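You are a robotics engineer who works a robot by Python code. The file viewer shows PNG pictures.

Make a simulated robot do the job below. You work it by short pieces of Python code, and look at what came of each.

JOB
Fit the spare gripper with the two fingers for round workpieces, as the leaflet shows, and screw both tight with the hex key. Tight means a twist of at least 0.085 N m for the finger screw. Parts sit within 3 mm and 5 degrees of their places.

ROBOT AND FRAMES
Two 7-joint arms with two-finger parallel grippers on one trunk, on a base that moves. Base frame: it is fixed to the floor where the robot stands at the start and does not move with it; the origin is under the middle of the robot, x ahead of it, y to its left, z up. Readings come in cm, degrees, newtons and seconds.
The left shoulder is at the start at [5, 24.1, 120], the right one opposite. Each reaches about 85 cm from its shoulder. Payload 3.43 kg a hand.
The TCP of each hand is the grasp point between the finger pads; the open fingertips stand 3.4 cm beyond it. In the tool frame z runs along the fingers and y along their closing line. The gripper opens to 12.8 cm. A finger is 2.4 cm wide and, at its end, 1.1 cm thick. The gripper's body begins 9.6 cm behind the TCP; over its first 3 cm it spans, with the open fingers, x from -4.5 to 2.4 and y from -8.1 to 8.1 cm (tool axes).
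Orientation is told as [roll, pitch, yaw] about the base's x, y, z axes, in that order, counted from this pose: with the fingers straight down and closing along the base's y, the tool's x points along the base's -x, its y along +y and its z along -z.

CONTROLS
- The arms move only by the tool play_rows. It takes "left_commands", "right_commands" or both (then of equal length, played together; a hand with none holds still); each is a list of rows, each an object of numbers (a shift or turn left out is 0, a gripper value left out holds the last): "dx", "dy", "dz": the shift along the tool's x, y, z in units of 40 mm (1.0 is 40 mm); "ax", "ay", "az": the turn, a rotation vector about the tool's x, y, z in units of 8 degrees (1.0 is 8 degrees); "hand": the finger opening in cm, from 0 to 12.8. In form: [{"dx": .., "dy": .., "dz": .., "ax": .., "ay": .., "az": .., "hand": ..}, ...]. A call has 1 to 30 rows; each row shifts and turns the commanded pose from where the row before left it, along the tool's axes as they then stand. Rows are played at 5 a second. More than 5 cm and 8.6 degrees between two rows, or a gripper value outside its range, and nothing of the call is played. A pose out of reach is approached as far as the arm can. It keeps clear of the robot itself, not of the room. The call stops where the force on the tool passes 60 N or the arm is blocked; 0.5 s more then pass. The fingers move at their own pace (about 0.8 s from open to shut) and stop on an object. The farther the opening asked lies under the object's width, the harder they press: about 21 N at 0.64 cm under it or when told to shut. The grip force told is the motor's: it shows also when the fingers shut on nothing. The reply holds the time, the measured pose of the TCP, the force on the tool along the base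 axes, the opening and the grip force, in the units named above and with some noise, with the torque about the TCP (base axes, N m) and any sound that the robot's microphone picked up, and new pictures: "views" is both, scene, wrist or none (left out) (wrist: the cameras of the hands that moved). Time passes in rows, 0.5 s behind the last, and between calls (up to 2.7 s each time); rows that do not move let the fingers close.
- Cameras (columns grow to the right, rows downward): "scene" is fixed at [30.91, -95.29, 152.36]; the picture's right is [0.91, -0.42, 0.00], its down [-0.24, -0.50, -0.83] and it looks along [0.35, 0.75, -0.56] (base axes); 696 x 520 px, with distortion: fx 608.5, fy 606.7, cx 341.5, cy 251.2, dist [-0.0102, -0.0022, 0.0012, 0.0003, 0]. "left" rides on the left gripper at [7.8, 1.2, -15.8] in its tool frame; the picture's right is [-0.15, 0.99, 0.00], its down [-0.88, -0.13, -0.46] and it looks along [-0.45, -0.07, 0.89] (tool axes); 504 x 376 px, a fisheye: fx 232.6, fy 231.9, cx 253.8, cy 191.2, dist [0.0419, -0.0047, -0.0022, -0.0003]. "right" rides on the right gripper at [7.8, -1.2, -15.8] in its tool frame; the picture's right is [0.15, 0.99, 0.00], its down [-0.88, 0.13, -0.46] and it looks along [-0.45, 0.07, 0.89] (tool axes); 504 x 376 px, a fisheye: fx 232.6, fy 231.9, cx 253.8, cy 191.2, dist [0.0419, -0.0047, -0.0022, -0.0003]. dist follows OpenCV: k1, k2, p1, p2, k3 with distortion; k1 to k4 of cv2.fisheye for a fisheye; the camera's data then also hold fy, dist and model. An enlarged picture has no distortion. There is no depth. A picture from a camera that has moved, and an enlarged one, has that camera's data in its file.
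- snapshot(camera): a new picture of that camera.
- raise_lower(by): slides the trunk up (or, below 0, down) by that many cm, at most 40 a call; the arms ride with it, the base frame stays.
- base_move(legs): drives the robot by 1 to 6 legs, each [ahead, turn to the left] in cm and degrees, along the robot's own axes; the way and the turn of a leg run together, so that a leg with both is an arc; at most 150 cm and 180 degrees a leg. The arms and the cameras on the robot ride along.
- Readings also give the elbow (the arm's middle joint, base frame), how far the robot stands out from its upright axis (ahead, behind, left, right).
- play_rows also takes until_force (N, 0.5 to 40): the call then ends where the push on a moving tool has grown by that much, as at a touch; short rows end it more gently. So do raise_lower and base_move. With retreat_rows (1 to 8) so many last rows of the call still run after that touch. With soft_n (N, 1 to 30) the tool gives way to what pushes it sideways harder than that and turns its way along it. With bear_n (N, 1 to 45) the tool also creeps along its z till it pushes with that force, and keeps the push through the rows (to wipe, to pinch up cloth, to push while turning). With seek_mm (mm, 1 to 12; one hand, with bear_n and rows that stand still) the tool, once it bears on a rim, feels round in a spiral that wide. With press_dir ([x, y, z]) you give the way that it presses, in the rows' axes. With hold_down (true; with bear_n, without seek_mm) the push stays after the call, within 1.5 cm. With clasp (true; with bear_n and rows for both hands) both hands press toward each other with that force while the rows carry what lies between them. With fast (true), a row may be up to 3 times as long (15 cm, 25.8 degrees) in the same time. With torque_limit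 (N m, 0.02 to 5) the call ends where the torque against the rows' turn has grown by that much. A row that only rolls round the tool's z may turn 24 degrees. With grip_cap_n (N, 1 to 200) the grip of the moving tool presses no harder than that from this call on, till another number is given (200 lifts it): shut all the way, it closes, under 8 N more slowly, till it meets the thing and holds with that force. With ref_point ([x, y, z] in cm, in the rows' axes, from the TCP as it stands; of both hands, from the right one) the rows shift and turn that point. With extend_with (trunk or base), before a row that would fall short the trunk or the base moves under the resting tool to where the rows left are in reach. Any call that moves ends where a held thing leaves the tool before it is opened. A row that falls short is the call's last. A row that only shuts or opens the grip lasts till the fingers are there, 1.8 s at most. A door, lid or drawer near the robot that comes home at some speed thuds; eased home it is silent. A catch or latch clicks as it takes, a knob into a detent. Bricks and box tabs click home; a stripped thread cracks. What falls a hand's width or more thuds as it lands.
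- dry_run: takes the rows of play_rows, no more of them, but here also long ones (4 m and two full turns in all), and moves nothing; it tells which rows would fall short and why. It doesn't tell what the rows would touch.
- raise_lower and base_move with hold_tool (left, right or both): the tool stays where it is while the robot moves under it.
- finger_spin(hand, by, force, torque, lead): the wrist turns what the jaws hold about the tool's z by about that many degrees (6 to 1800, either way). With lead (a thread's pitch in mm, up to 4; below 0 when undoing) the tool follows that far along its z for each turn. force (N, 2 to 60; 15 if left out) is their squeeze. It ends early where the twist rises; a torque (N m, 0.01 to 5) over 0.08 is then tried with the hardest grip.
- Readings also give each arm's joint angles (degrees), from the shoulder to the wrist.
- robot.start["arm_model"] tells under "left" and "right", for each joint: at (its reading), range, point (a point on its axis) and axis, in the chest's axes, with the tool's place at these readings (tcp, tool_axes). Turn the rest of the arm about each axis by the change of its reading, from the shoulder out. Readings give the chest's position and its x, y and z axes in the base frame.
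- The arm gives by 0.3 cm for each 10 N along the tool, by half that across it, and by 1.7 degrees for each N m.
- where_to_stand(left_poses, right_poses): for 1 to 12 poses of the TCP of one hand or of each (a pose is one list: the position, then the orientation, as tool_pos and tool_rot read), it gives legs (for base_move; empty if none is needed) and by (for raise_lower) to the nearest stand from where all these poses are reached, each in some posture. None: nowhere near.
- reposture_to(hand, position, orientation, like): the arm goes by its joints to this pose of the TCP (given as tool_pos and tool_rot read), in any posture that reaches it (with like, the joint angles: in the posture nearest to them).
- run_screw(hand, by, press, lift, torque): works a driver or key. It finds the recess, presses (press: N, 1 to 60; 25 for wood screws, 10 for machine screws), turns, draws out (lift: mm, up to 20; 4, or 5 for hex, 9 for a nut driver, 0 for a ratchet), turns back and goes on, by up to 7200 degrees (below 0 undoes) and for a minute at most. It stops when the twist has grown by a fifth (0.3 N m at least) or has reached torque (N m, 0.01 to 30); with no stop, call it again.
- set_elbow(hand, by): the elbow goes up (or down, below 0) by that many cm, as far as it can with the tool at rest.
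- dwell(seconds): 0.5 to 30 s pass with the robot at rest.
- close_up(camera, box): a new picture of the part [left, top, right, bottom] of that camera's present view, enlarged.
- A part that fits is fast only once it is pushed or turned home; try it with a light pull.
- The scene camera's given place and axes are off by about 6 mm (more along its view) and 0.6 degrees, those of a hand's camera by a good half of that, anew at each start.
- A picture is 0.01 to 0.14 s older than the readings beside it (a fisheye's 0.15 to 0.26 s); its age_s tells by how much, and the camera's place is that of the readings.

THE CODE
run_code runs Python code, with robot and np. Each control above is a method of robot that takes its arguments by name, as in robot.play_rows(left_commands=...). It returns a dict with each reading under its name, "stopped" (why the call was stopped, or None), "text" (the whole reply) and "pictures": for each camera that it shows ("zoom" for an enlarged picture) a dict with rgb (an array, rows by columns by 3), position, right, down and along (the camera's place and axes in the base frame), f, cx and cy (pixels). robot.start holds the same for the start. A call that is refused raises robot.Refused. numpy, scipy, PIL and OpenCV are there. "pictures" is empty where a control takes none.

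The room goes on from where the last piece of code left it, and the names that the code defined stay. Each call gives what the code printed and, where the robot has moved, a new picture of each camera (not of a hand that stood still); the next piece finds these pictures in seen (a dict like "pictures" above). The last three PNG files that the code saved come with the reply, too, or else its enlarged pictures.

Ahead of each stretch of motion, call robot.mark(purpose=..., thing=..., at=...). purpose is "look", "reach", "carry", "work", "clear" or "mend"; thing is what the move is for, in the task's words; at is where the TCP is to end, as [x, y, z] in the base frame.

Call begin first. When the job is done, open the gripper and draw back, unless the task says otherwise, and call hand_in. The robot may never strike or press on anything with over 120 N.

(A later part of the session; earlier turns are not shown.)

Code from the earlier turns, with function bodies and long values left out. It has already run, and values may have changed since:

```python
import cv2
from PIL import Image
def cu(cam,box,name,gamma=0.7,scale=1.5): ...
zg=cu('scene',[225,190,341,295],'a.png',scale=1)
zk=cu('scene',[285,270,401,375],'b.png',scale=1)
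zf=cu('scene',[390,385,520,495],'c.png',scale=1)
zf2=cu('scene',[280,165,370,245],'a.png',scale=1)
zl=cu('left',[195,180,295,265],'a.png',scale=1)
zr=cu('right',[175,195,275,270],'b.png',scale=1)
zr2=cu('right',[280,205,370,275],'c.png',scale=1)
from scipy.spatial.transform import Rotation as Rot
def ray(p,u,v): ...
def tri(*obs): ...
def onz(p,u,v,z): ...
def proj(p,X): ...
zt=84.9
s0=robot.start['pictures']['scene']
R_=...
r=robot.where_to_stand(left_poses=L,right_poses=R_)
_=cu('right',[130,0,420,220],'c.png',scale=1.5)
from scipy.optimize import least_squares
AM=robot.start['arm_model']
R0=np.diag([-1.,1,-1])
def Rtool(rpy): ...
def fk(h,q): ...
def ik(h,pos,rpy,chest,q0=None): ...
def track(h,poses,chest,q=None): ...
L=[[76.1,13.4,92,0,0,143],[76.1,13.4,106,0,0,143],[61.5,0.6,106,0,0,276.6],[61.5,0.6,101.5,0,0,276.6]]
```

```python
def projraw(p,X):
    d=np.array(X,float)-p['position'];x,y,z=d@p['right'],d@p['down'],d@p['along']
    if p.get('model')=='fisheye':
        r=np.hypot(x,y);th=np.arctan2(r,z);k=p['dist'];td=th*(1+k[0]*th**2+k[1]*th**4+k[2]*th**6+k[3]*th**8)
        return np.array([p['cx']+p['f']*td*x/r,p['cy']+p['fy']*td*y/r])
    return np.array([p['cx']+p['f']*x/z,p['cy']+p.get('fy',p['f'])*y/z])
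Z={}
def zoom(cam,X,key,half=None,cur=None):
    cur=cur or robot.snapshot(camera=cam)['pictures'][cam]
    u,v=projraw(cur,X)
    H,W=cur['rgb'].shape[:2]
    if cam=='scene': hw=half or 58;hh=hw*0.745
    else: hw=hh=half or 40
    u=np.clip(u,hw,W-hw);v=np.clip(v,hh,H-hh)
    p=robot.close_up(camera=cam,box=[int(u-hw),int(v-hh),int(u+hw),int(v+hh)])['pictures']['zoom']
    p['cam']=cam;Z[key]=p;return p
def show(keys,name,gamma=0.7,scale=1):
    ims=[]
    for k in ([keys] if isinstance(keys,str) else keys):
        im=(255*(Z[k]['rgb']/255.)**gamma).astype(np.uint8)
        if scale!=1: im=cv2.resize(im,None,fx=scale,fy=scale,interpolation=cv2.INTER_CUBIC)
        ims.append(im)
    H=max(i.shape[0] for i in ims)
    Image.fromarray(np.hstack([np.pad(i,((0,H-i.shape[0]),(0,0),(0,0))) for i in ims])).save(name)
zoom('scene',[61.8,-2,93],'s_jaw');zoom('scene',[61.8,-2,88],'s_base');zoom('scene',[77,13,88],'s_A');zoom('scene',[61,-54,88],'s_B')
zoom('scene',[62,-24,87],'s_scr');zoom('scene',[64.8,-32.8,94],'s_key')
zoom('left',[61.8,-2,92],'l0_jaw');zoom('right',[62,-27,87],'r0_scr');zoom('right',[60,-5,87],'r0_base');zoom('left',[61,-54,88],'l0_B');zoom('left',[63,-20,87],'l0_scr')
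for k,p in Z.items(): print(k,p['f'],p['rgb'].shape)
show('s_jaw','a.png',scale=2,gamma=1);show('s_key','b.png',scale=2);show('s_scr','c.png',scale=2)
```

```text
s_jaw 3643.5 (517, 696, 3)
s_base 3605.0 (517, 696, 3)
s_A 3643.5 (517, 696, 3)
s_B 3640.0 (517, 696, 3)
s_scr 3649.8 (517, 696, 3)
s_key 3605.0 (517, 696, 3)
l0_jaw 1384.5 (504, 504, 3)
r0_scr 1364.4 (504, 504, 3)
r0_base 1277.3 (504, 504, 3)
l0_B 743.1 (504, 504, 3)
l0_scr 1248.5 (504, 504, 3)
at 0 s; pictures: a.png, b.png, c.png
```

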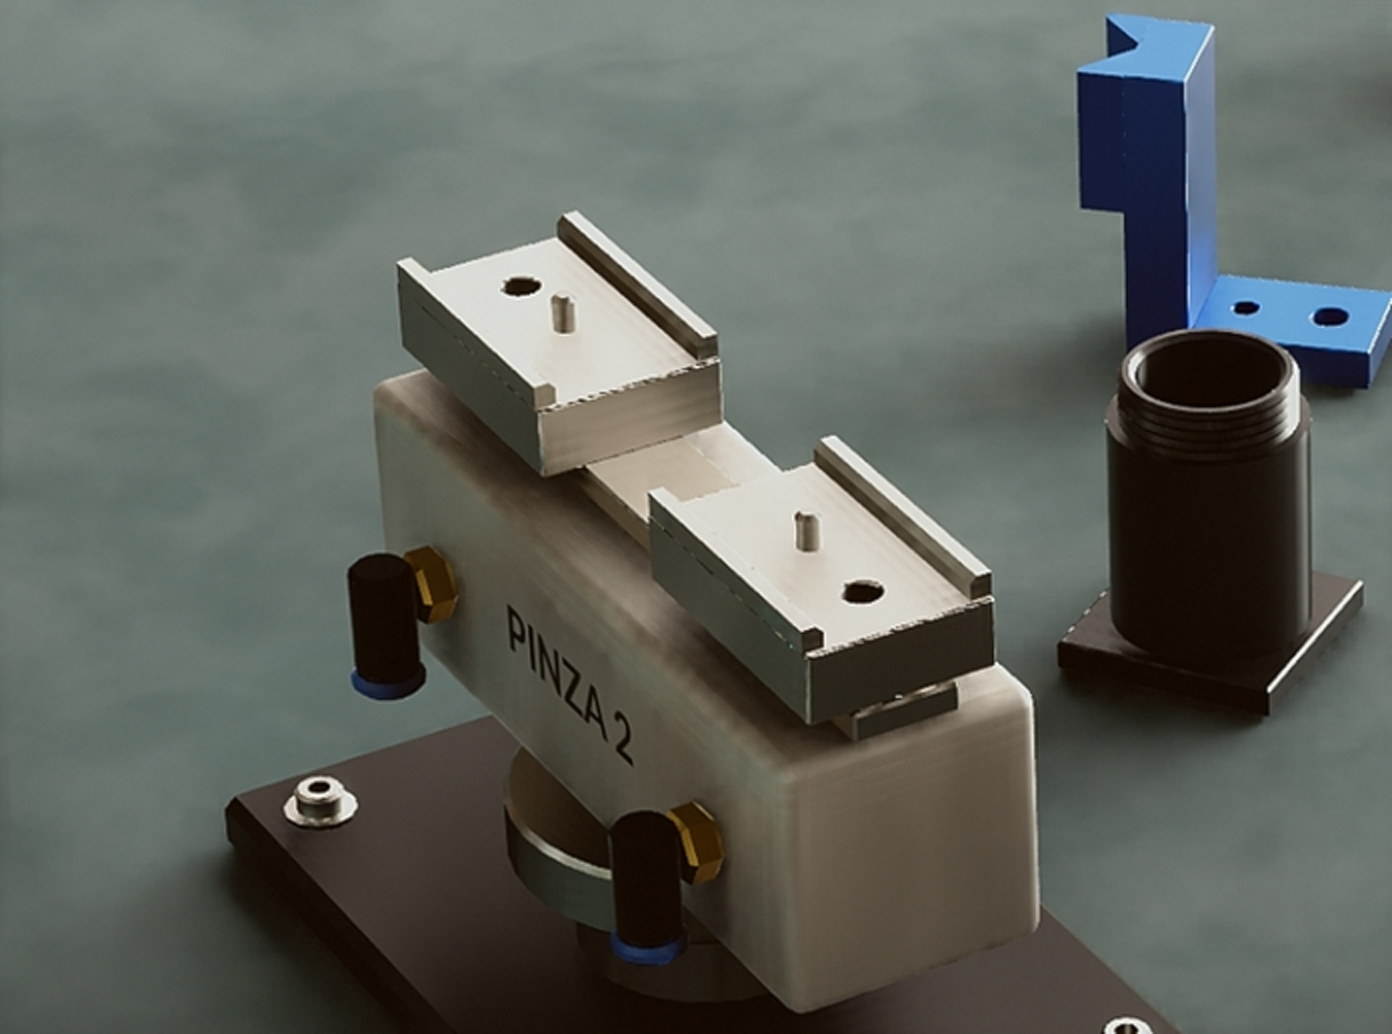

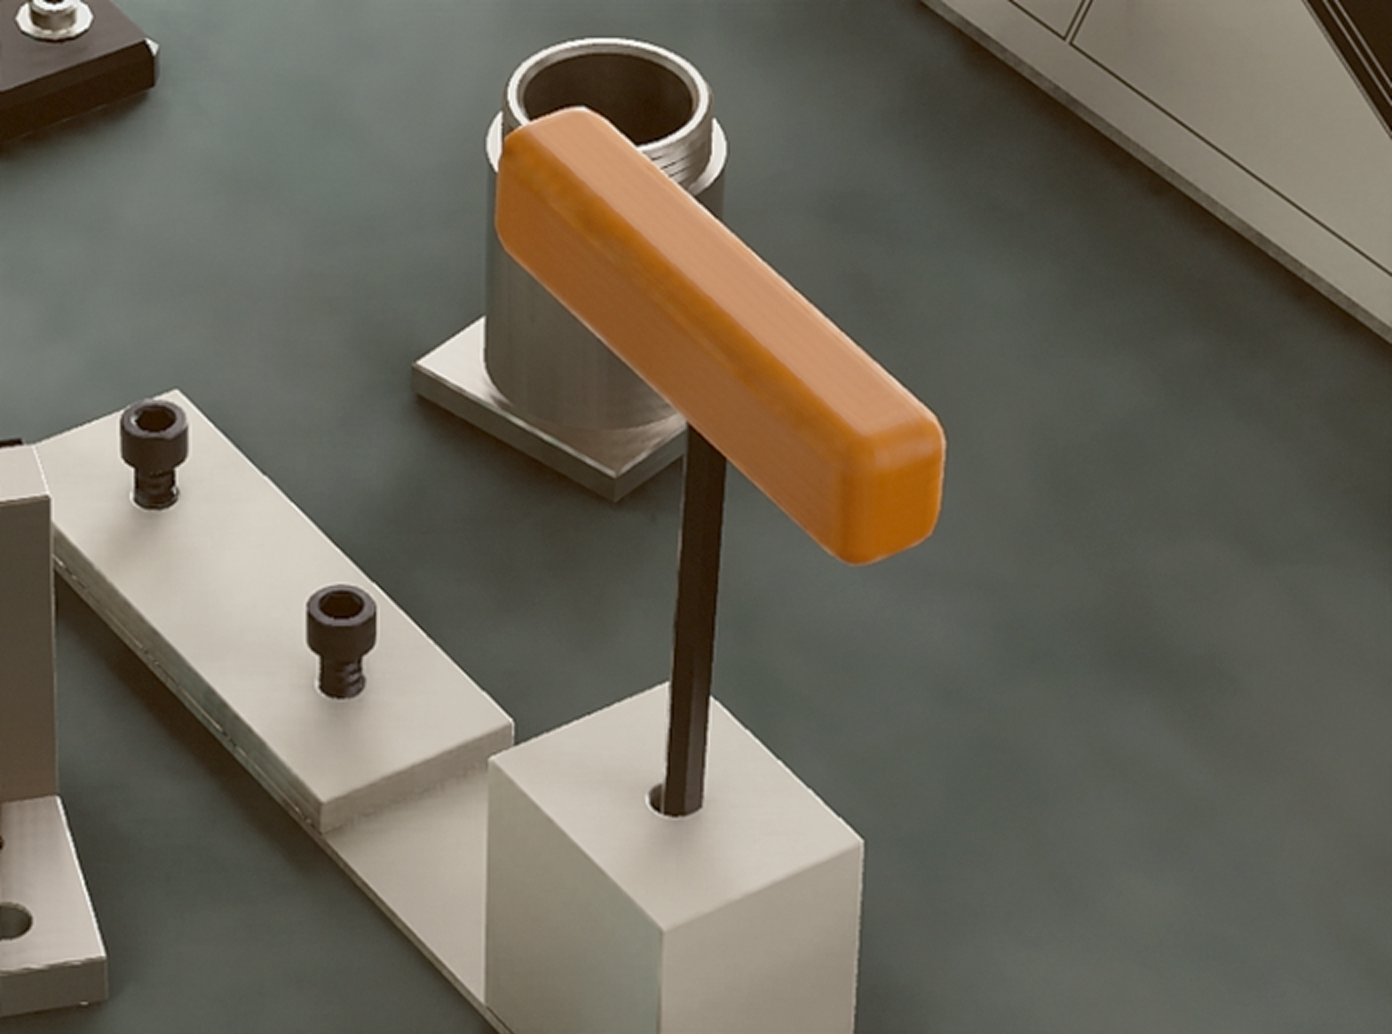

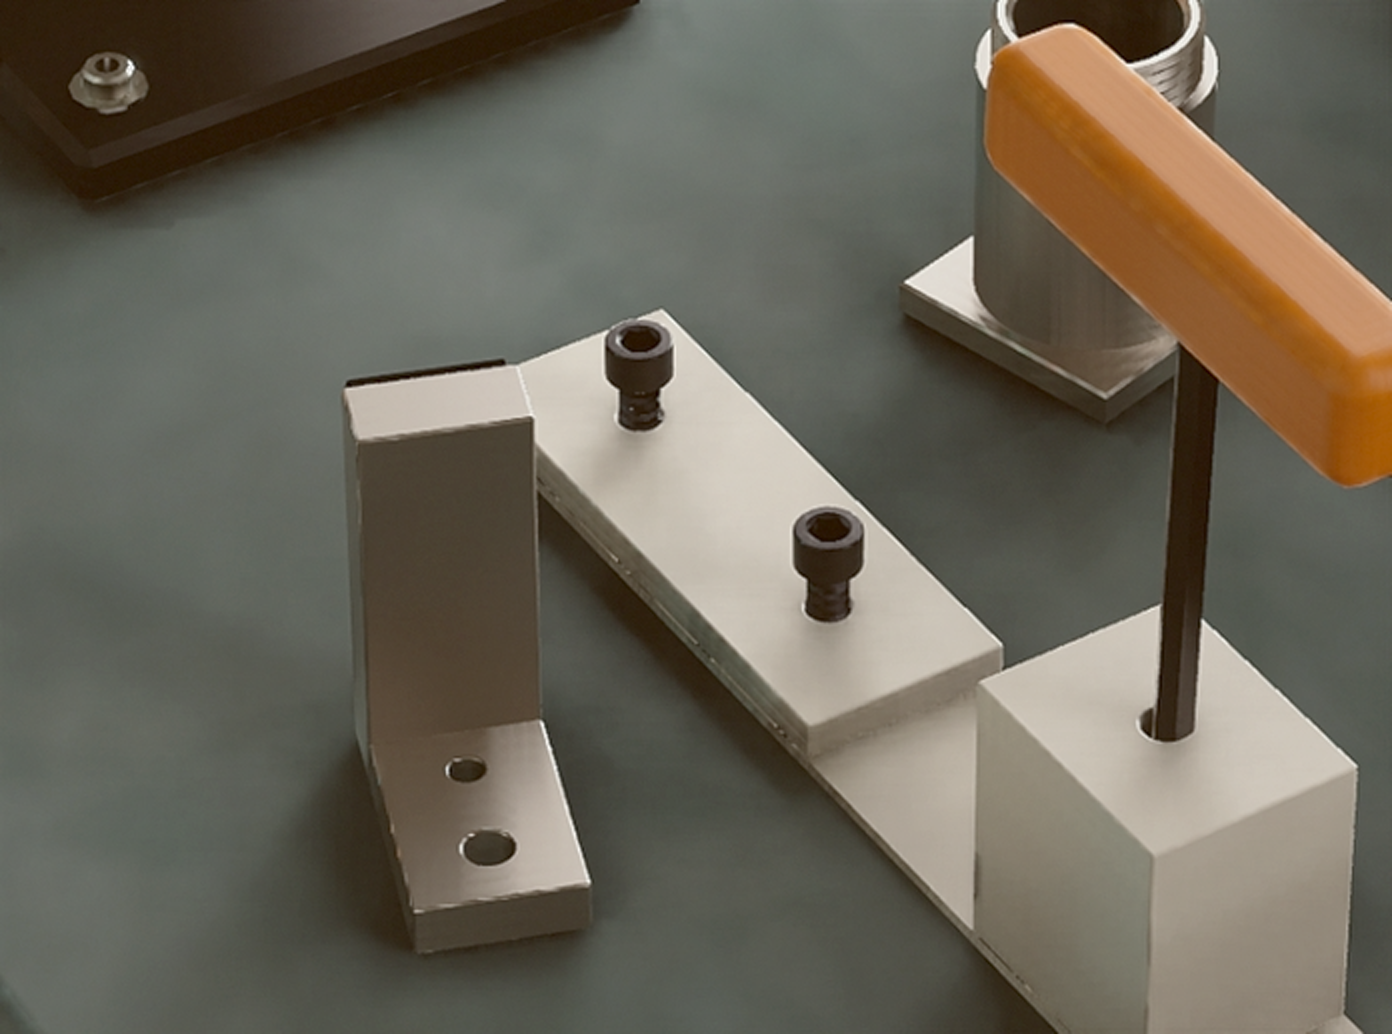

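```python
def pr(r,h=None):
    for hh in ([h] if h else ['left','right']):
        print(hh,'pos',r[hh+'_tool_pos'],'rot',r[hh+'_tool_rot'],'F',r[hh+'_contact_force'],'T',r[hh+'_wrist_torque'],'w',r[hh+'_width'],'g',r[hh+'_grasp_force'],'q',r[hh+'_joint angles'],'el',r[hh+'_elbow'])
    print('t',r['time'],'stopped',r['stopped'],'chest',r['chest position'],r['robot x, y, heading'])
robot.mark(purpose='reach',thing='first finger for round workpieces',at=[76.1,13.4,92])
r=robot.base_move(legs=[[18,0]]);last=r;print(r['text'])
```

```text
time: 1.8
left_tool_pos: [55.33, 3.95, 118.74]
left_tool_rot: [0.0, 0.1, 0.0]
left_contact_force: [-0.3, -0.9, 0.5]
left_wrist_torque: [-0.01, 0.03, 0.01]
left_width: 12.81
left_grasp_force: 0.0
left_joint angles: [121.0, 19.2, -85.2, 95.5, -59.0, 101.1, -99.4]
left_elbow: [48.81, 32.55, 135.74]
right_tool_pos: [55.42, -23.7, 112.46]
right_tool_rot: [0.0, -0.1, -0.1]
right_contact_force: [0.3, 0.1, -0.6]
right_wrist_torque: [0.0, 0.01, -0.01]
right_width: 12.8
right_grasp_force: 0.1
right_joint angles: [96.7, 53.3, -66.1, 115.6, 107.5, -114.1, 66.9]
right_elbow: [43.19, -47.77, 123.13]
trunk travel left (down, up): [-37.1, 3.0]
robot x, y, heading: [18.55, 0.12, -0.1]
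stands out: [41.7, 28.0, 38.1, 54.7]
chest position: [18.38, -0.12, 120.1]
chest axes: [[1.0, 0.0, -0.0006], [0.0, 1.0, 0.0], [0.0006, 0.0, 1.0]]
at 2 s; pictures: scene, right, left
```

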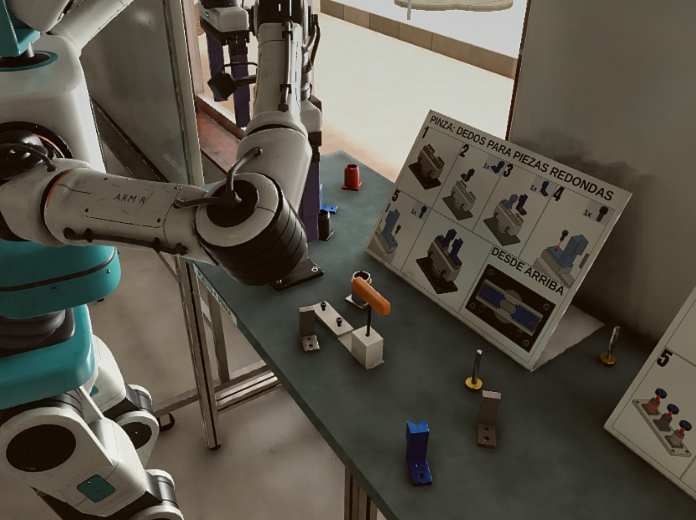

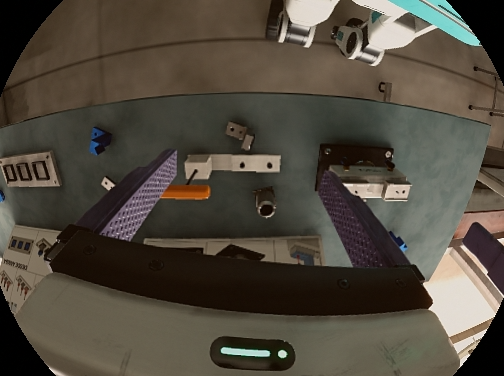

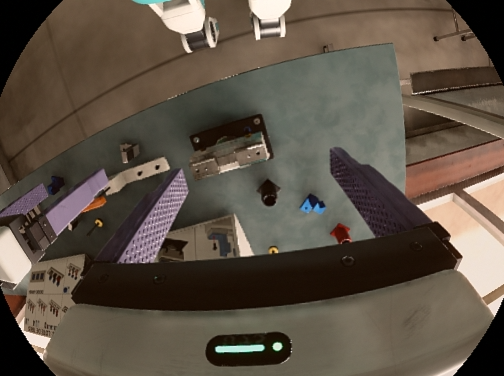

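```python
zoom('left',[61.8,-2,92],'l1_jaw',half=42);zoom('left',[76.5,13,88],'l1_A');zoom('right',[62,-26,87],'r1_scr',half=46);zoom('right',[61,-2,92],'r1_jaw',half=46);zoom('right',[61,-54,88],'r1_B');zoom('left',[63,-22,87],'l1_scr');zoom('right',[64.8,-32.8,95],'r1_key')
show(['l1_jaw','r1_jaw'],'a.png',scale=2,gamma=0.9);show(['l1_A','r1_B'],'b.png',scale=2);show(['r1_scr','l1_scr'],'c.png',scale=2)
```

```text
at 2 s; pictures: none, as the robot has not moved
```

View /workdir/runs/start0/a.png

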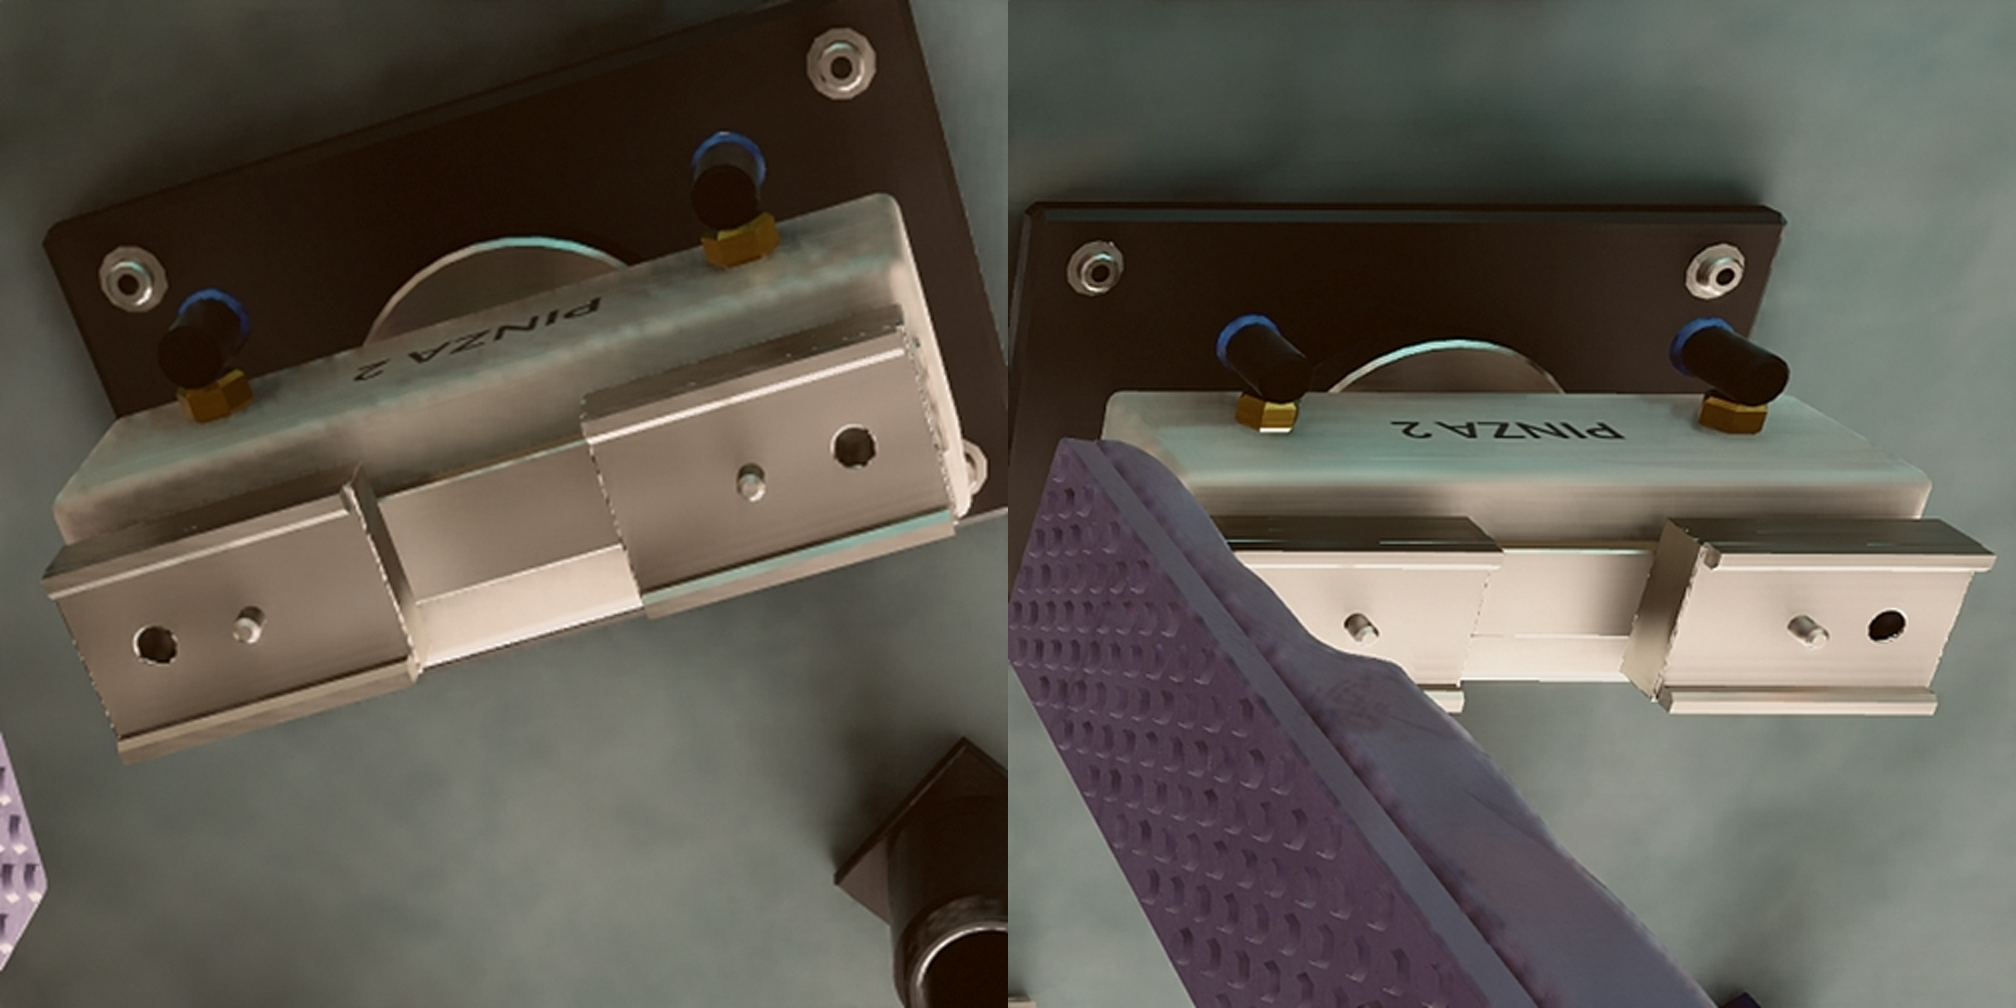

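View /workdir/runs/start0/b.png

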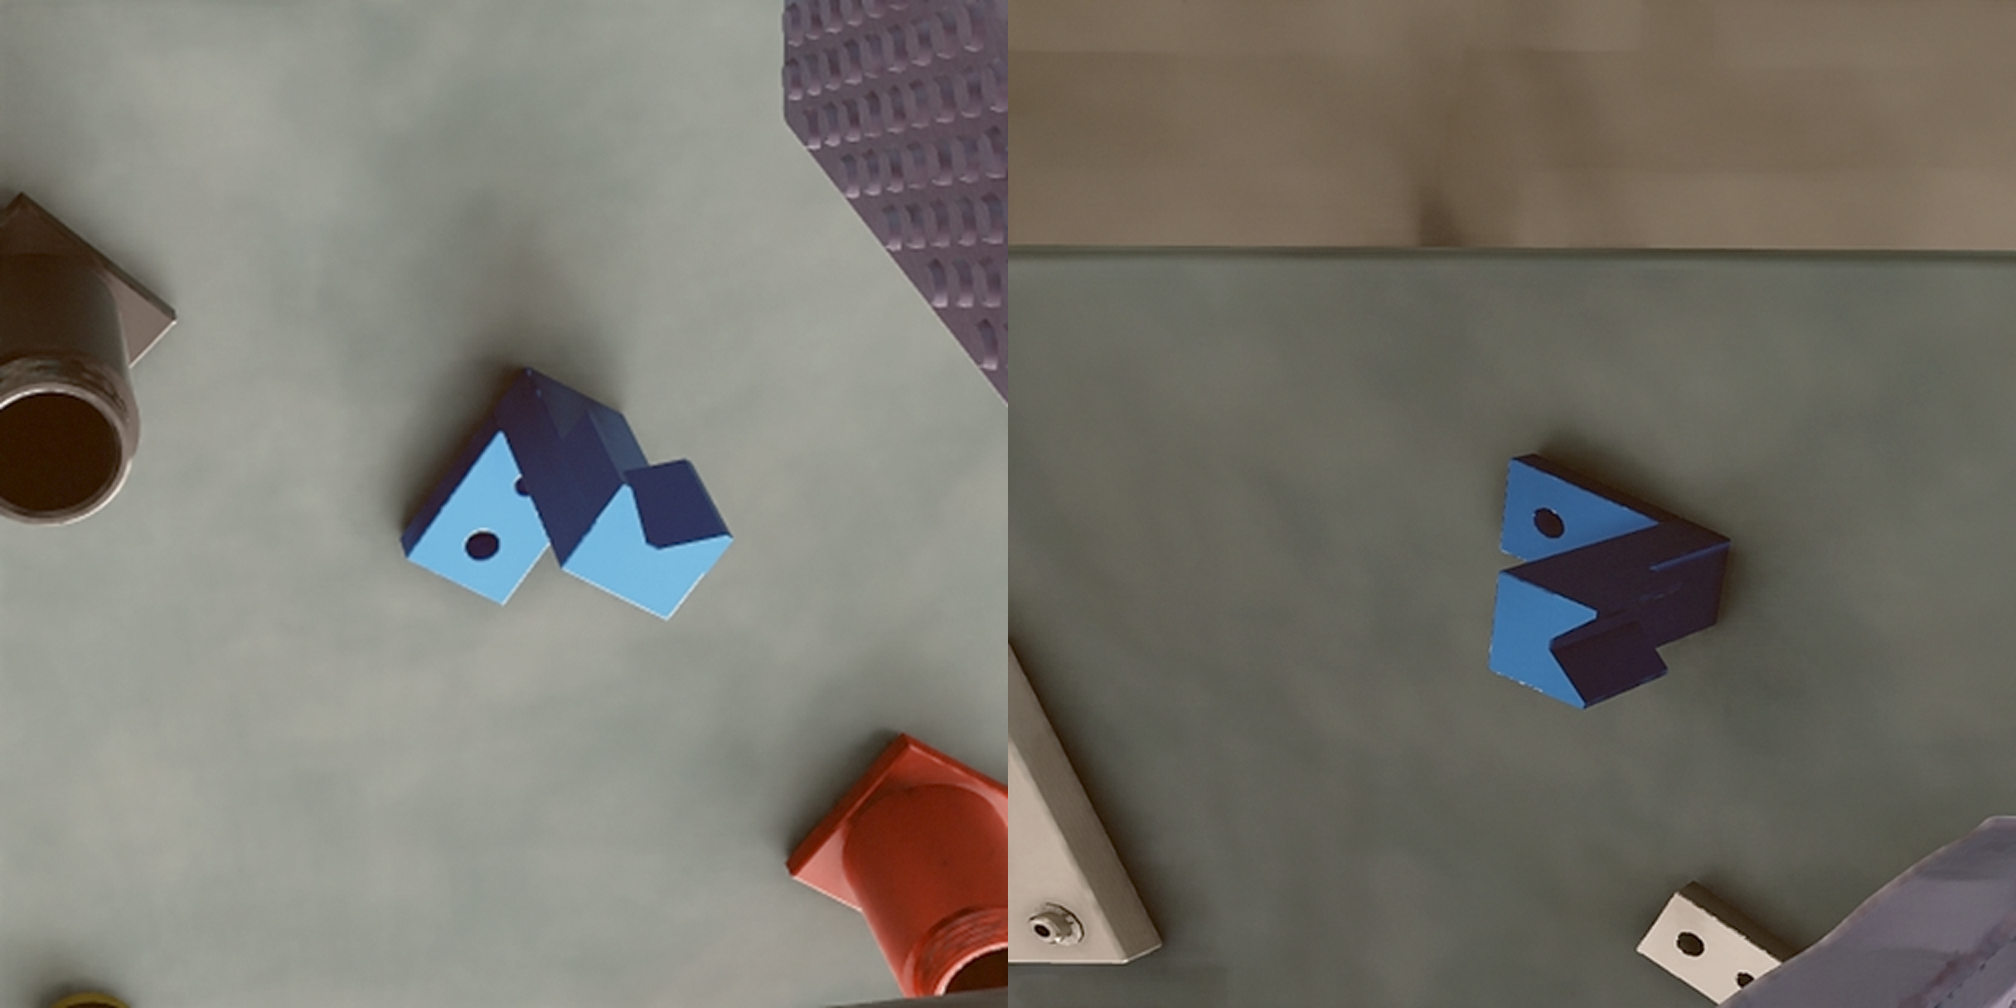

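View /workdir/runs/start0/c.png

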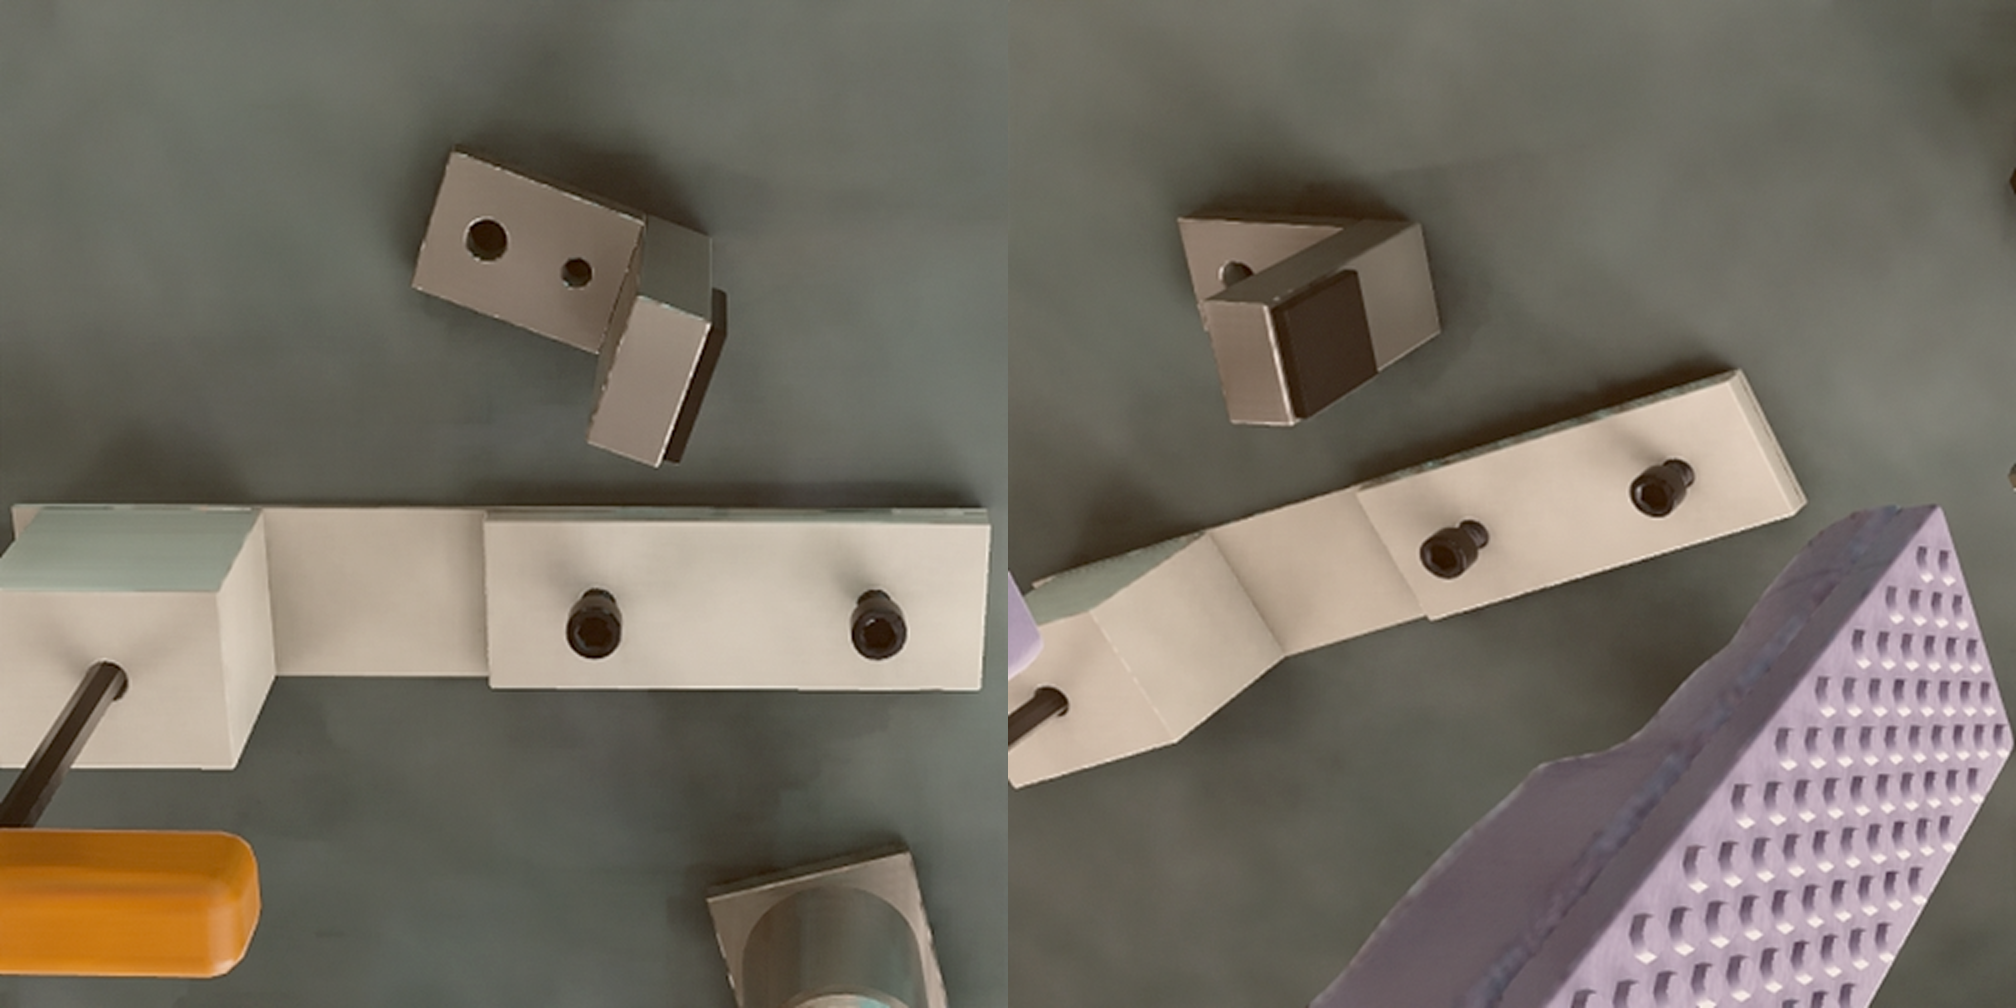

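```python
for k,p,c in [('s_zg',zg,'scene'),('s_zk',zk,'scene'),('s_zf',zf,'scene'),('s_zf2',zf2,'scene'),('l0_zl',zl,'left'),('r0_zr',zr,'right'),('r0_zr2',zr2,'right')]:
    p['cam']=c;Z[k]=p
OBS=[]
def add(key,scale,off,sig=1.0,**pts):
    for n,(u,v) in pts.items(): OBS.append((key,n,(u-off+0.5)/scale-0.5,(v+0.5)/scale-0.5,sig))
add('s_zf2',1,0,A_ep=(428,266),A_em=(414,298),A_bp=(332,257),A_tp=(330,123),A_tm=(314,153),A_vp=(273,117),A_vm=(257,148),A_big=(393,280),A_small=(347,275))
add('s_jaw',2,0,A_tp=(1215,26),A_tm=(1185,82),A_vp=(1107,14),A_vm=(1077,69),A_small=(1245,308),A_big=(1330,316),A_em=(1370,352),A_e0m=(1369,387),J_hL=(521,286),J_hR=(863,591),J_pL=(563,296),J_pR=(807,515),P_bfl=(318,787))
add('l1_A',2,0,A_big=(482,545),A_em=(407,556),A_ep=(503,604),A_bm=(500,431),A_tm=(562,568),A_tp=(667,619),A_vm=(624,485),A_vp=(732,538),A_i0m=(527,367))
add('s_zf',1,0,B_em=(154,460),B_ep=(241,453),B_bm=(128,355),B_bp=(211,348),B_e0m=(153,477),B_e0p=(239,469),B_tm=(138,226),B_tp=(226,219),B_vm=(124,168),B_vp=(210,161),B_big=(189,424),B_small=(175,375))
add('r1_B',2,1008,B_big=(1549,522),B_em=(1510,460),B_ep=(1501,550),B_tm=(1500,571),B_tp=(1488,669),B_vm=(1598,612),B_vp=(1585,709),B_i0m=(1731,540))
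add('s_scr',2,0,G_big=(488,847),G_small=(466,769),G_em=(414,909),G_ep=(591,883),G_bm=(371,742),G_bp=(541,719),G_tm=(357,443),G_tp=(533,417),P_hpp=(662,309),P_hmp=(1002,645),P_hmm=(811,726),P_s1=(639,339),P_s2=(829,526),P_kpm=(978,683),P_kmm=(1154,855),P_kmp=(1357,766),P_bfr=(106,64))
add('r1_scr',2,0,G_big=(486,239),G_small=(576,272),G_em=(454,151),G_ep=(413,287),G_bm=(644,219),G_bp=(599,353),G_tm=(638,295),G_tp=(587,441),P_hpp=(980,690),P_hmp=(490,687),P_hmm=(485,519),P_hpm=(990,523),P_s1=(879,634),P_s2=(593,632),P_kpm=(218,592),P_kpp=(232,768))
add('l1_scr',2,1008,G_em=(1179,217),G_tm=(1205,300),G_tp=(1230,423),G_i0m=(1421,224),G_i0p=(1441,332),P_hpp=(1795,513),P_hmp=(1431,620),P_hmm=(1358,491),P_hpm=(1730,378),P_s1=(1653,495),P_s2=(1442,556),P_kpm=(1091,612),P_kpp=(1175,741),P_kmp=(1015,787))
add('l1_jaw',2,0,J_hL=(854,446),J_hR=(156,645),J_pL=(751,488),J_pR=(246,630),P_bfl=(841,67),P_bfr=(127,285))
add('r1_jaw',2,1008,J_hL=(1886,626),J_pL=(1818,637),J_pR=(1366,633),P_bfl=(1723,273),P_bfr=(1099,272))
add('l0_zl',1,0,J_hL=(377,318),J_hR=(128,375),P_bfl=(366,134),P_bfr=(106,200))
add('r0_zr',1,0,P_s1=(406,294),P_s2=(296,294),G_big=(254,157),G_small=(288,167),P_hpp=(449,302),P_hmp=(258,301),P_kpm=(150,300),P_kmm=(58,299))
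add('r0_zr2',1,0,P_bfr=(125,186))
# parameters: name -> (value, prior mean, prior sigma)
PAR={}
def par(n,v,s):
    v=np.atleast_1d(np.array(v,float));PAR[n]=[v.copy(),v.copy(),np.ones(len(v))*s]
par('c_scene',np.zeros(6),np.array([.5,.5,.9,.5,.5,.5]));par('c_left',np.zeros(6),np.array([.25,.25,.35,.3,.3,.3]));par('c_right',np.zeros(6),np.array([.25,.25,.35,.3,.3,.3]))
par('zt',84.9,5);par('fd',[1.2,.7,-.8,2.6,1.6,-2.0,-2.8,6.0],1)
par('A',[77.4,12.5,-37],50);par('B',[61.1,-54.2,-108],50);par('G',[57.9,-25.7,-103],50)
par('J',[61.8,-2,94.8,96.6,5.8,4.2,.6],50)
def floc(n,fd):
    w,tf,ub,ue,uh,ui,uv,H=fd
    if n=='big': return np.array([uh,0,tf])
    if n=='small': return np.array([0,0,tf])
    s=w if n[-1]=='p' else -w
    u,z={'e':(ue,tf),'e0':(ue,0),'b':(ub,tf),'t':(ub,H),'v':(uv,H),'i0':(ui,0)}[n[:-1]]
    return np.array([u,s,z])
def Rz(a): a=np.radians(a);return np.array([[np.cos(a),-np.sin(a),0],[np.sin(a),np.cos(a),0],[0,0,1]])
def point(n,V):
    o,m=n.split('_')
    if o=='P': return V[n]
    if o=='J':
        x,y,z,a,uh,up,hp=V['J'];s=1 if m[1]=='L' else -1
        return np.array([x,y,z])+Rz(a)@(np.array([s*uh,0,0]) if m[0]=='h' else np.array([s*up,0,hp]))
    if len(V[o])==3:
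        x,y,a=V[o];return np.array([x,y,V['zt'][0]])+Rz(a)@floc(m,V['fd'])
    return V[o][:3]+Rot.from_euler('xyz',V[o][3:],degrees=True).as_matrix()@floc(m,V['fd'])
def rv(v): return cv2.Rodrigues(np.radians(np.array(v,float)))[0]
def cam(key,V=None):
    V=V or {k:v[0] for k,v in PAR.items()}
    p=Z[key] if isinstance(key,str) else key
    C=np.array([p['right'],p['down'],p['along']]).T;c=V['c_'+p['cam']]
    pos=p['position']+C@c[:3];C=C@rv(c[3:])
    st='n_'+key.split('_')[0] if isinstance(key,str) else None
    if st in V: pos=pos+V[st][:3];C=rv(V[st][3:])@C
    return dict(position=pos,right=C[:,0],down=C[:,1],along=C[:,2],f=p['f'],cx=p['cx'],cy=p['cy'])
EXTRA=[]
def solve(verbose=True):
    global COV,IDX
    for key,n,u,v,s in OBS:
        st='n_'+key.split('_')[0]
        if Z[key]['cam']!='scene' and st not in PAR: par(st,np.zeros(6),np.array([.05,.05,.05,.05,.05,.05]))
        if n.startswith('P_') and n not in PAR:
            ob=[(cam(k),a,b) for k,m,a,b,_ in OBS if m==n];par(n,tri(*ob)[0] if len(ob)>1 else onz(*ob[0],88),50)
    names=list(PAR);idx=np.cumsum([0]+[len(PAR[n][0]) for n in names])
    x0=np.concatenate([PAR[n][0] for n in names]);mu=np.concatenate([PAR[n][1] for n in names]);sg=np.concatenate([PAR[n][2] for n in names])
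    keys={o[0] for o in OBS};pn={o[1] for o in OBS}
    def f(x):
        V={n:x[idx[i]:idx[i+1]] for i,n in enumerate(names)}
        cs={k:cam(k,V) for k in keys};ps={n:point(n,V) for n in pn}
        return np.concatenate([(proj(cs[k],ps[n])-(u,v))/s for k,n,u,v,s in OBS]+[(x-mu)/sg]+[np.atleast_1d(e(V)) for e in EXTRA])
    s=least_squares(f,x0,loss='soft_l1',f_scale=2,max_nfev=15)
    COV=np.linalg.inv(s.jac.T@s.jac);sd=np.sqrt(np.diag(COV));IDX={n:slice(idx[i],idx[i+1]) for i,n in enumerate(names)}
    for i,n in enumerate(names):
        PAR[n][0]=s.x[idx[i]:idx[i+1]]
        if verbose is True or (verbose and n in verbose): print(n,PAR[n][0],'+-',sd[idx[i]:idx[i+1]])
    e=s.fun[:2*len(OBS)].reshape(-1,2);print('rms',np.sqrt((e**2).mean()))
    for o,ee in zip(OBS,e):
        if np.hypot(*ee)>2.5: print('  big',o[:2],ee)
def P(n): return point(n,{k:v[0] for k,v in PAR.items()})
import time;t=time.time();solve();print(time.time()-t)
```

```text
c_scene [-0.22  0.87 -0.79  0.78  0.01 -0.18] +- [0.31 0.35 0.49 0.06 0.14 0.11]
c_left [-0.03  0.27  1.06  0.01 -0.21  0.19] +- [0.2  0.21 0.46 0.12 0.14 0.14]
c_right [-0.03 -0.07  0.93  0.17 -0.14  0.29] +- [0.19 0.19 0.46 0.13 0.1  0.14]
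zt [85.4] +- [0.45]
fd [ 1.19  0.73 -0.81  2.61  1.62 -2.   -2.83  5.97] +- [0.01 0.03 0.02 0.02 0.02 0.03 0.02 0.04]
A [ 77.74  13.84 -36.82] +- [0.32 0.24 0.31]
B [  60.94  -54.38 -108.24] +- [0.28 0.25 0.26]
G [  57.5   -25.73 -102.52] +- [0.27 0.2  0.29]
J [61.33 -2.04 95.64 97.66  5.65  4.05  0.53] +- [0.28 0.19 0.43 0.19 0.03 0.02 0.03]
P_bfl [56.59  4.03 86.84] +- [0.29 0.2  0.45]
n_l1 [-0.03 -0.01  0.19  0.01  0.01 -0.01] +- [0.05 0.04 0.11 0.05 0.05 0.05]
n_r1 [ 0.   -0.02 -0.   -0.02  0.   -0.02] +- [0.05 0.05 0.05 0.05 0.05 0.05]
P_hpp [ 64.04 -17.47  86.13] +- [0.28 0.2  0.45]
P_hmp [ 65.25 -26.45  86.14] +- [0.28 0.2  0.45]
P_hmm [ 62.11 -26.86  86.1 ] +- [0.28 0.2  0.45]
P_s1 [ 62.71 -19.69  87.55] +- [0.28 0.2  0.45]
P_s2 [ 63.39 -24.7   87.57] +- [0.28 0.2  0.45]
P_kpm [ 62.67 -30.93  89.85] +- [0.27 0.21 0.45]
P_kmm [ 63.21 -34.86  89.84] +- [0.28 0.21 0.45]
P_kmp [ 66.35 -34.44  89.85] +- [0.28 0.22 0.45]
P_bfr [58.41 -9.2  86.84] +- [0.28 0.19 0.45]
P_hpm [ 60.88 -17.9   86.04] +- [0.28 0.19 0.46]
P_kpp [ 65.81 -30.52  89.92] +- [0.28 0.21 0.46]
n_l0 [ 0.01  0.   -0.01 -0.   -0.01  0.01] +- [0.05 0.04 0.05 0.05 0.05 0.05]
n_r0 [-0.01  0.02  0.01  0.02  0.    0.  ] +- [0.05 0.05 0.05 0.05 0.05 0.05]
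rms 0.5451301374177996
  big ('r1_scr', 'G_bm') [1.03 2.39]
1.0895469188690186
at 2 s; pictures: none, as the robot has not moved
```

```python
def solve(verbose=True):
    global COV,IDX
    for key,n,u,v,s in OBS:
        st='n_'+key.split('_')[0]
        if Z[key]['cam']!='scene' and st not in PAR: par(st,np.zeros(6),np.array([.07,.07,.07,.06,.06,.06]))
        if n.startswith('P_') and n not in PAR:
            ob=[(cam(k),a,b) for k,m,a,b,_ in OBS if m==n];par(n,tri(*ob)[0] if len(ob)>1 else onz(*ob[0],88),50)
    names=list(PAR);idx=np.cumsum([0]+[len(PAR[n][0]) for n in names])
    x0=np.concatenate([PAR[n][0] for n in names]);mu=np.concatenate([PAR[n][1] for n in names]);sg=np.concatenate([PAR[n][2] for n in names])
    keys={o[0] for o in OBS};pn={o[1] for o in OBS}
    uv=np.array([o[2:4] for o in OBS]);ss=np.array([o[4] for o in OBS])[:,None]
    K=np.array([[Z[o[0]]['f'],Z[o[0]]['cx'],Z[o[0]]['cy']] for o in OBS])
    def f(x):
        V={n:x[idx[i]:idx[i+1]] for i,n in enumerate(names)}
        cs={}
        for k in keys:
            c=cam(k,V);cs[k]=np.array([c['position'],c['right'],c['down'],c['along']])
        ps={n:point(n,V) for n in pn}
        C=np.array([cs[o[0]] for o in OBS]);X=np.array([ps[o[1]] for o in OBS])
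        d=np.einsum('nij,nj->ni',C[:,1:],X-C[:,0])
        e=(K[:,1:]+K[:,:1]*d[:,:2]/d[:,2:]-uv)/ss
        e=e/(1+(e/3)**2)**.25
        return np.concatenate([e.ravel(),(x-mu)/sg]+[np.atleast_1d(g(V)) for g in EXTRA])
    x=x0.copy()
    for it in range(10):
        f0=f(x);Jm=np.array([(f(x+1e-5*e)-f0)/1e-5 for e in np.eye(len(x))]).T
        dx=-np.linalg.solve(Jm.T@Jm,Jm.T@f0);a=1
        while (f(x+a*dx)**2).sum()>(f0**2).sum() and a>1e-3: a/=2
        x+=a*dx
        if np.abs(dx).max()<2e-3: break
    COV=np.linalg.inv(Jm.T@Jm);sd=np.sqrt(np.diag(COV));IDX={n:slice(idx[i],idx[i+1]) for i,n in enumerate(names)}
    for i,n in enumerate(names):
        PAR[n][0]=x[idx[i]:idx[i+1]]
        if verbose is True or (verbose and n in verbose): print(n,PAR[n][0],'+-',sd[idx[i]:idx[i+1]])
    e=f(x)[:2*len(OBS)].reshape(-1,2);print('rms',np.sqrt((e**2).mean()),'it',it)
    for o,ee in zip(OBS,e):
        if np.hypot(*ee)>2.5: print('  big',o[:2],ee)
for k in PAR:
    if k.startswith('n_'): PAR[k][2]=np.array([.07,.07,.07,.06,.06,.06])
solve()
rr=[robot.snapshot(camera='left') for i in range(3)]
for r in rr: print(r['pictures']['left']['position'],[k for k in r])
```

```text
c_scene [-0.34  0.23 -0.96  0.81 -0.21 -0.37] +- [0.29 0.24 0.43 0.06 0.14 0.11]
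c_left [-0.07  0.18  0.02  0.03 -0.04 -0.06] +- [0.2  0.19 0.24 0.12 0.14 0.14]
c_right [ 0.15 -0.04  0.11  0.15 -0.02  0.04] +- [0.19 0.18 0.24 0.13 0.1  0.14]
zt [86.22] +- [0.29]
fd [ 1.19  0.72 -0.81  2.6   1.61 -2.   -2.82  5.96] +- [0.01 0.03 0.02 0.02 0.02 0.03 0.02 0.04]
A [ 77.12  14.1  -36.27] +- [0.27 0.25 0.31]
B [  60.68  -54.08 -108.04] +- [0.23 0.26 0.25]
G [  57.11  -25.52 -101.82] +- [0.21 0.19 0.28]
J [60.81 -1.87 96.43 98.01  5.65  4.04  0.53] +- [0.21 0.2  0.26 0.19 0.03 0.02 0.03]
P_bfl [56.06  4.17 87.63] +- [0.22 0.21 0.29]
n_l1 [-0.    0.02  0.05  0.02  0.   -0.  ] +- [0.06 0.06 0.06 0.06 0.06 0.06]
n_r1 [ 0.    0.01 -0.02 -0.    0.01  0.  ] +- [0.06 0.06 0.06 0.05 0.06 0.05]
P_hpp [ 63.6  -17.24  86.94] +- [0.22 0.19 0.29]
P_hmp [ 64.85 -26.2   86.95] +- [0.22 0.2  0.29]
P_hmm [ 61.72 -26.62  86.91] +- [0.22 0.2  0.29]
P_s1 [ 62.28 -19.46  88.36] +- [0.22 0.19 0.29]
P_s2 [ 62.98 -24.45  88.38] +- [0.22 0.2  0.29]
P_kpm [ 62.3  -30.68  90.65] +- [0.22 0.2  0.28]
P_kmm [ 62.85 -34.61  90.66] +- [0.22 0.21 0.29]
P_kmp [ 65.98 -34.18  90.67] +- [0.22 0.22 0.29]
P_bfr [57.93 -9.02 87.65] +- [0.21 0.19 0.29]
P_hpm [ 60.44 -17.68  86.88] +- [0.22 0.19 0.3 ]
P_kpp [ 65.43 -30.26  90.71] +- [0.23 0.21 0.3 ]
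n_l0 [ 0.02 -0.03 -0.04 -0.02 -0.    0.  ] +- [0.06 0.06 0.06 0.06 0.06 0.06]
n_r0 [-0.   -0.    0.02  0.   -0.   -0.01] +- [0.06 0.06 0.06 0.06 0.06 0.05]
rms 0.5097051822617342 it 2
[ 47.66   4.94 134.49] ['stopped', 'text', 'taken', 'pictures']
[ 47.66   4.94 134.49] ['stopped', 'text', 'taken', 'pictures']
[ 47.66   4.94 134.49] ['stopped', 'text', 'taken', 'pictures']
at 2 s; pictures: none, as the robot has not moved
```

```python
from scipy.interpolate import PchipInterpolator
CMD={}
def sync(r,h): CMD[h]=[np.array(r[h+'_tool_pos'],float),Rtool(r[h+'_tool_rot']),float(r[h+'_width'])]
sync(last,'left');sync(last,'right')
def rpy_of(R): return Rot.from_matrix(R@R0.T).as_euler('xyz',degrees=True)
def curve(h,wps):
    # wps: [x,y,z,roll,pitch,yaw,(hand)] ; yaw unwrapped the short way between waypoints
    p,R,w=CMD[h];W=[np.r_[p,rpy_of(R),w]]
    for q in wps:
        q=np.array(list(q)+([W[-1][6]] if len(q)==6 else []),float)
        q[5]=W[-1][5]+(q[5]-W[-1][5]+180)%360-180;W.append(q)
    W=np.array(W);d=np.diff(W,axis=0)
    s=np.r_[0,np.cumsum(np.maximum(np.maximum(np.linalg.norm(d[:,:3],axis=1)/4,np.linalg.norm(d[:,3:6],axis=1)/8),1e-3))]
    D=PchipInterpolator(s,W)(np.linspace(0,s[-1],400));d=np.diff(D,axis=0)
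    S=np.r_[0,np.cumsum(np.maximum(np.maximum(np.linalg.norm(d[:,:3],axis=1)/4,np.linalg.norm(d[:,3:6],axis=1)/8),1e-7))]
    return S,D
def prof(n):
    v=np.minimum(1,np.minimum(np.arange(1,n+1)/2.5,np.arange(n,0,-1)/3.5));return np.cumsum(v)/v.sum(),v.sum()/v.max()
def torows(h,poses,hand=True):
    p,R,w=CMD[h];rows=[]
    for q in poses:
        R2=Rtool(q[3:6]);d=R.T@(q[:3]-p)/4;a=np.degrees(Rot.from_matrix(R.T@R2).as_rotvec())/8
        row=dict(zip(['dx','dy','dz','ax','ay','az'],map(float,np.r_[d,a])))
        if hand and len(q)>6 and abs(q[6]-w)>1e-6 and (abs(q[6]-poses[-1][6])<1e-6 or (abs(q[6]-w)>0.5 and abs(q[6]-poses[-1][6])>0.5)): w=float(q[6]);row['hand']=w
        rows.append(row);p,R=np.array(q[:3]),R2
    return rows,[p,R,w]
def plan(speed=1.0,n=None,**hw):
    cs={h:curve(h,w) for h,w in hw.items()};L=max(c[0][-1] for c in cs.values())
    if n is None:
        n=1
        while L/prof(n)[1]>speed: n+=1
    fr=prof(n)[0];out={}
    for h,(S,D) in cs.items():
        poses=np.array([np.interp(fr*S[-1],S,D[:,j]) for j in range(7)]).T
        out[h]=torows(h,poses)+(poses,)
    return out
def dry(pl): print(robot.dry_run(**{h+'_commands':v[0] for h,v in pl.items()})['text'])
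def go(pl,**kw):
    global last
    r=robot.play_rows(**{h+'_commands':v[0] for h,v in pl.items()},**kw);last=r
    for h,v in pl.items():
        CMD[h]=v[1];print(h,'cmd',v[1][0],rpy_of(v[1][1]));pr(r,h)
    extra=[l for l in r['text'].split('\n') if not l.startswith(('left_','right_','time','trunk','robot x','stands','chest'))]
    if extra: print(extra)
    return r
def grip_pt(o,z): 
    x,y,a=PAR[o][0];return np.array([x,y,PAR['zt'][0][0]])+Rz(a)@np.array([-1.6,0,z]),a+180
gA,yA=grip_pt('A',12);gB,yB=grip_pt('B',12)
pl=plan(left=[[gA[0]-2,gA[1]-1,gA[2]+6,0,0,yA-15,5.5],[*gA,0,0,yA,5]],right=[[gB[0]-1,gB[1]+3,gB[2]+6,0,0,yB-10,5.5],[*gB,0,0,yB,5]])
print(gA,yA,gB,yB,len(pl['left'][0]));dry(pl)
```

```text
[75.83 15.04 98.22] 143.73309918119455 [ 61.18 -52.55  98.22] 71.96128447282265 21
every row is in reach
at 2 s; pictures: scene
```

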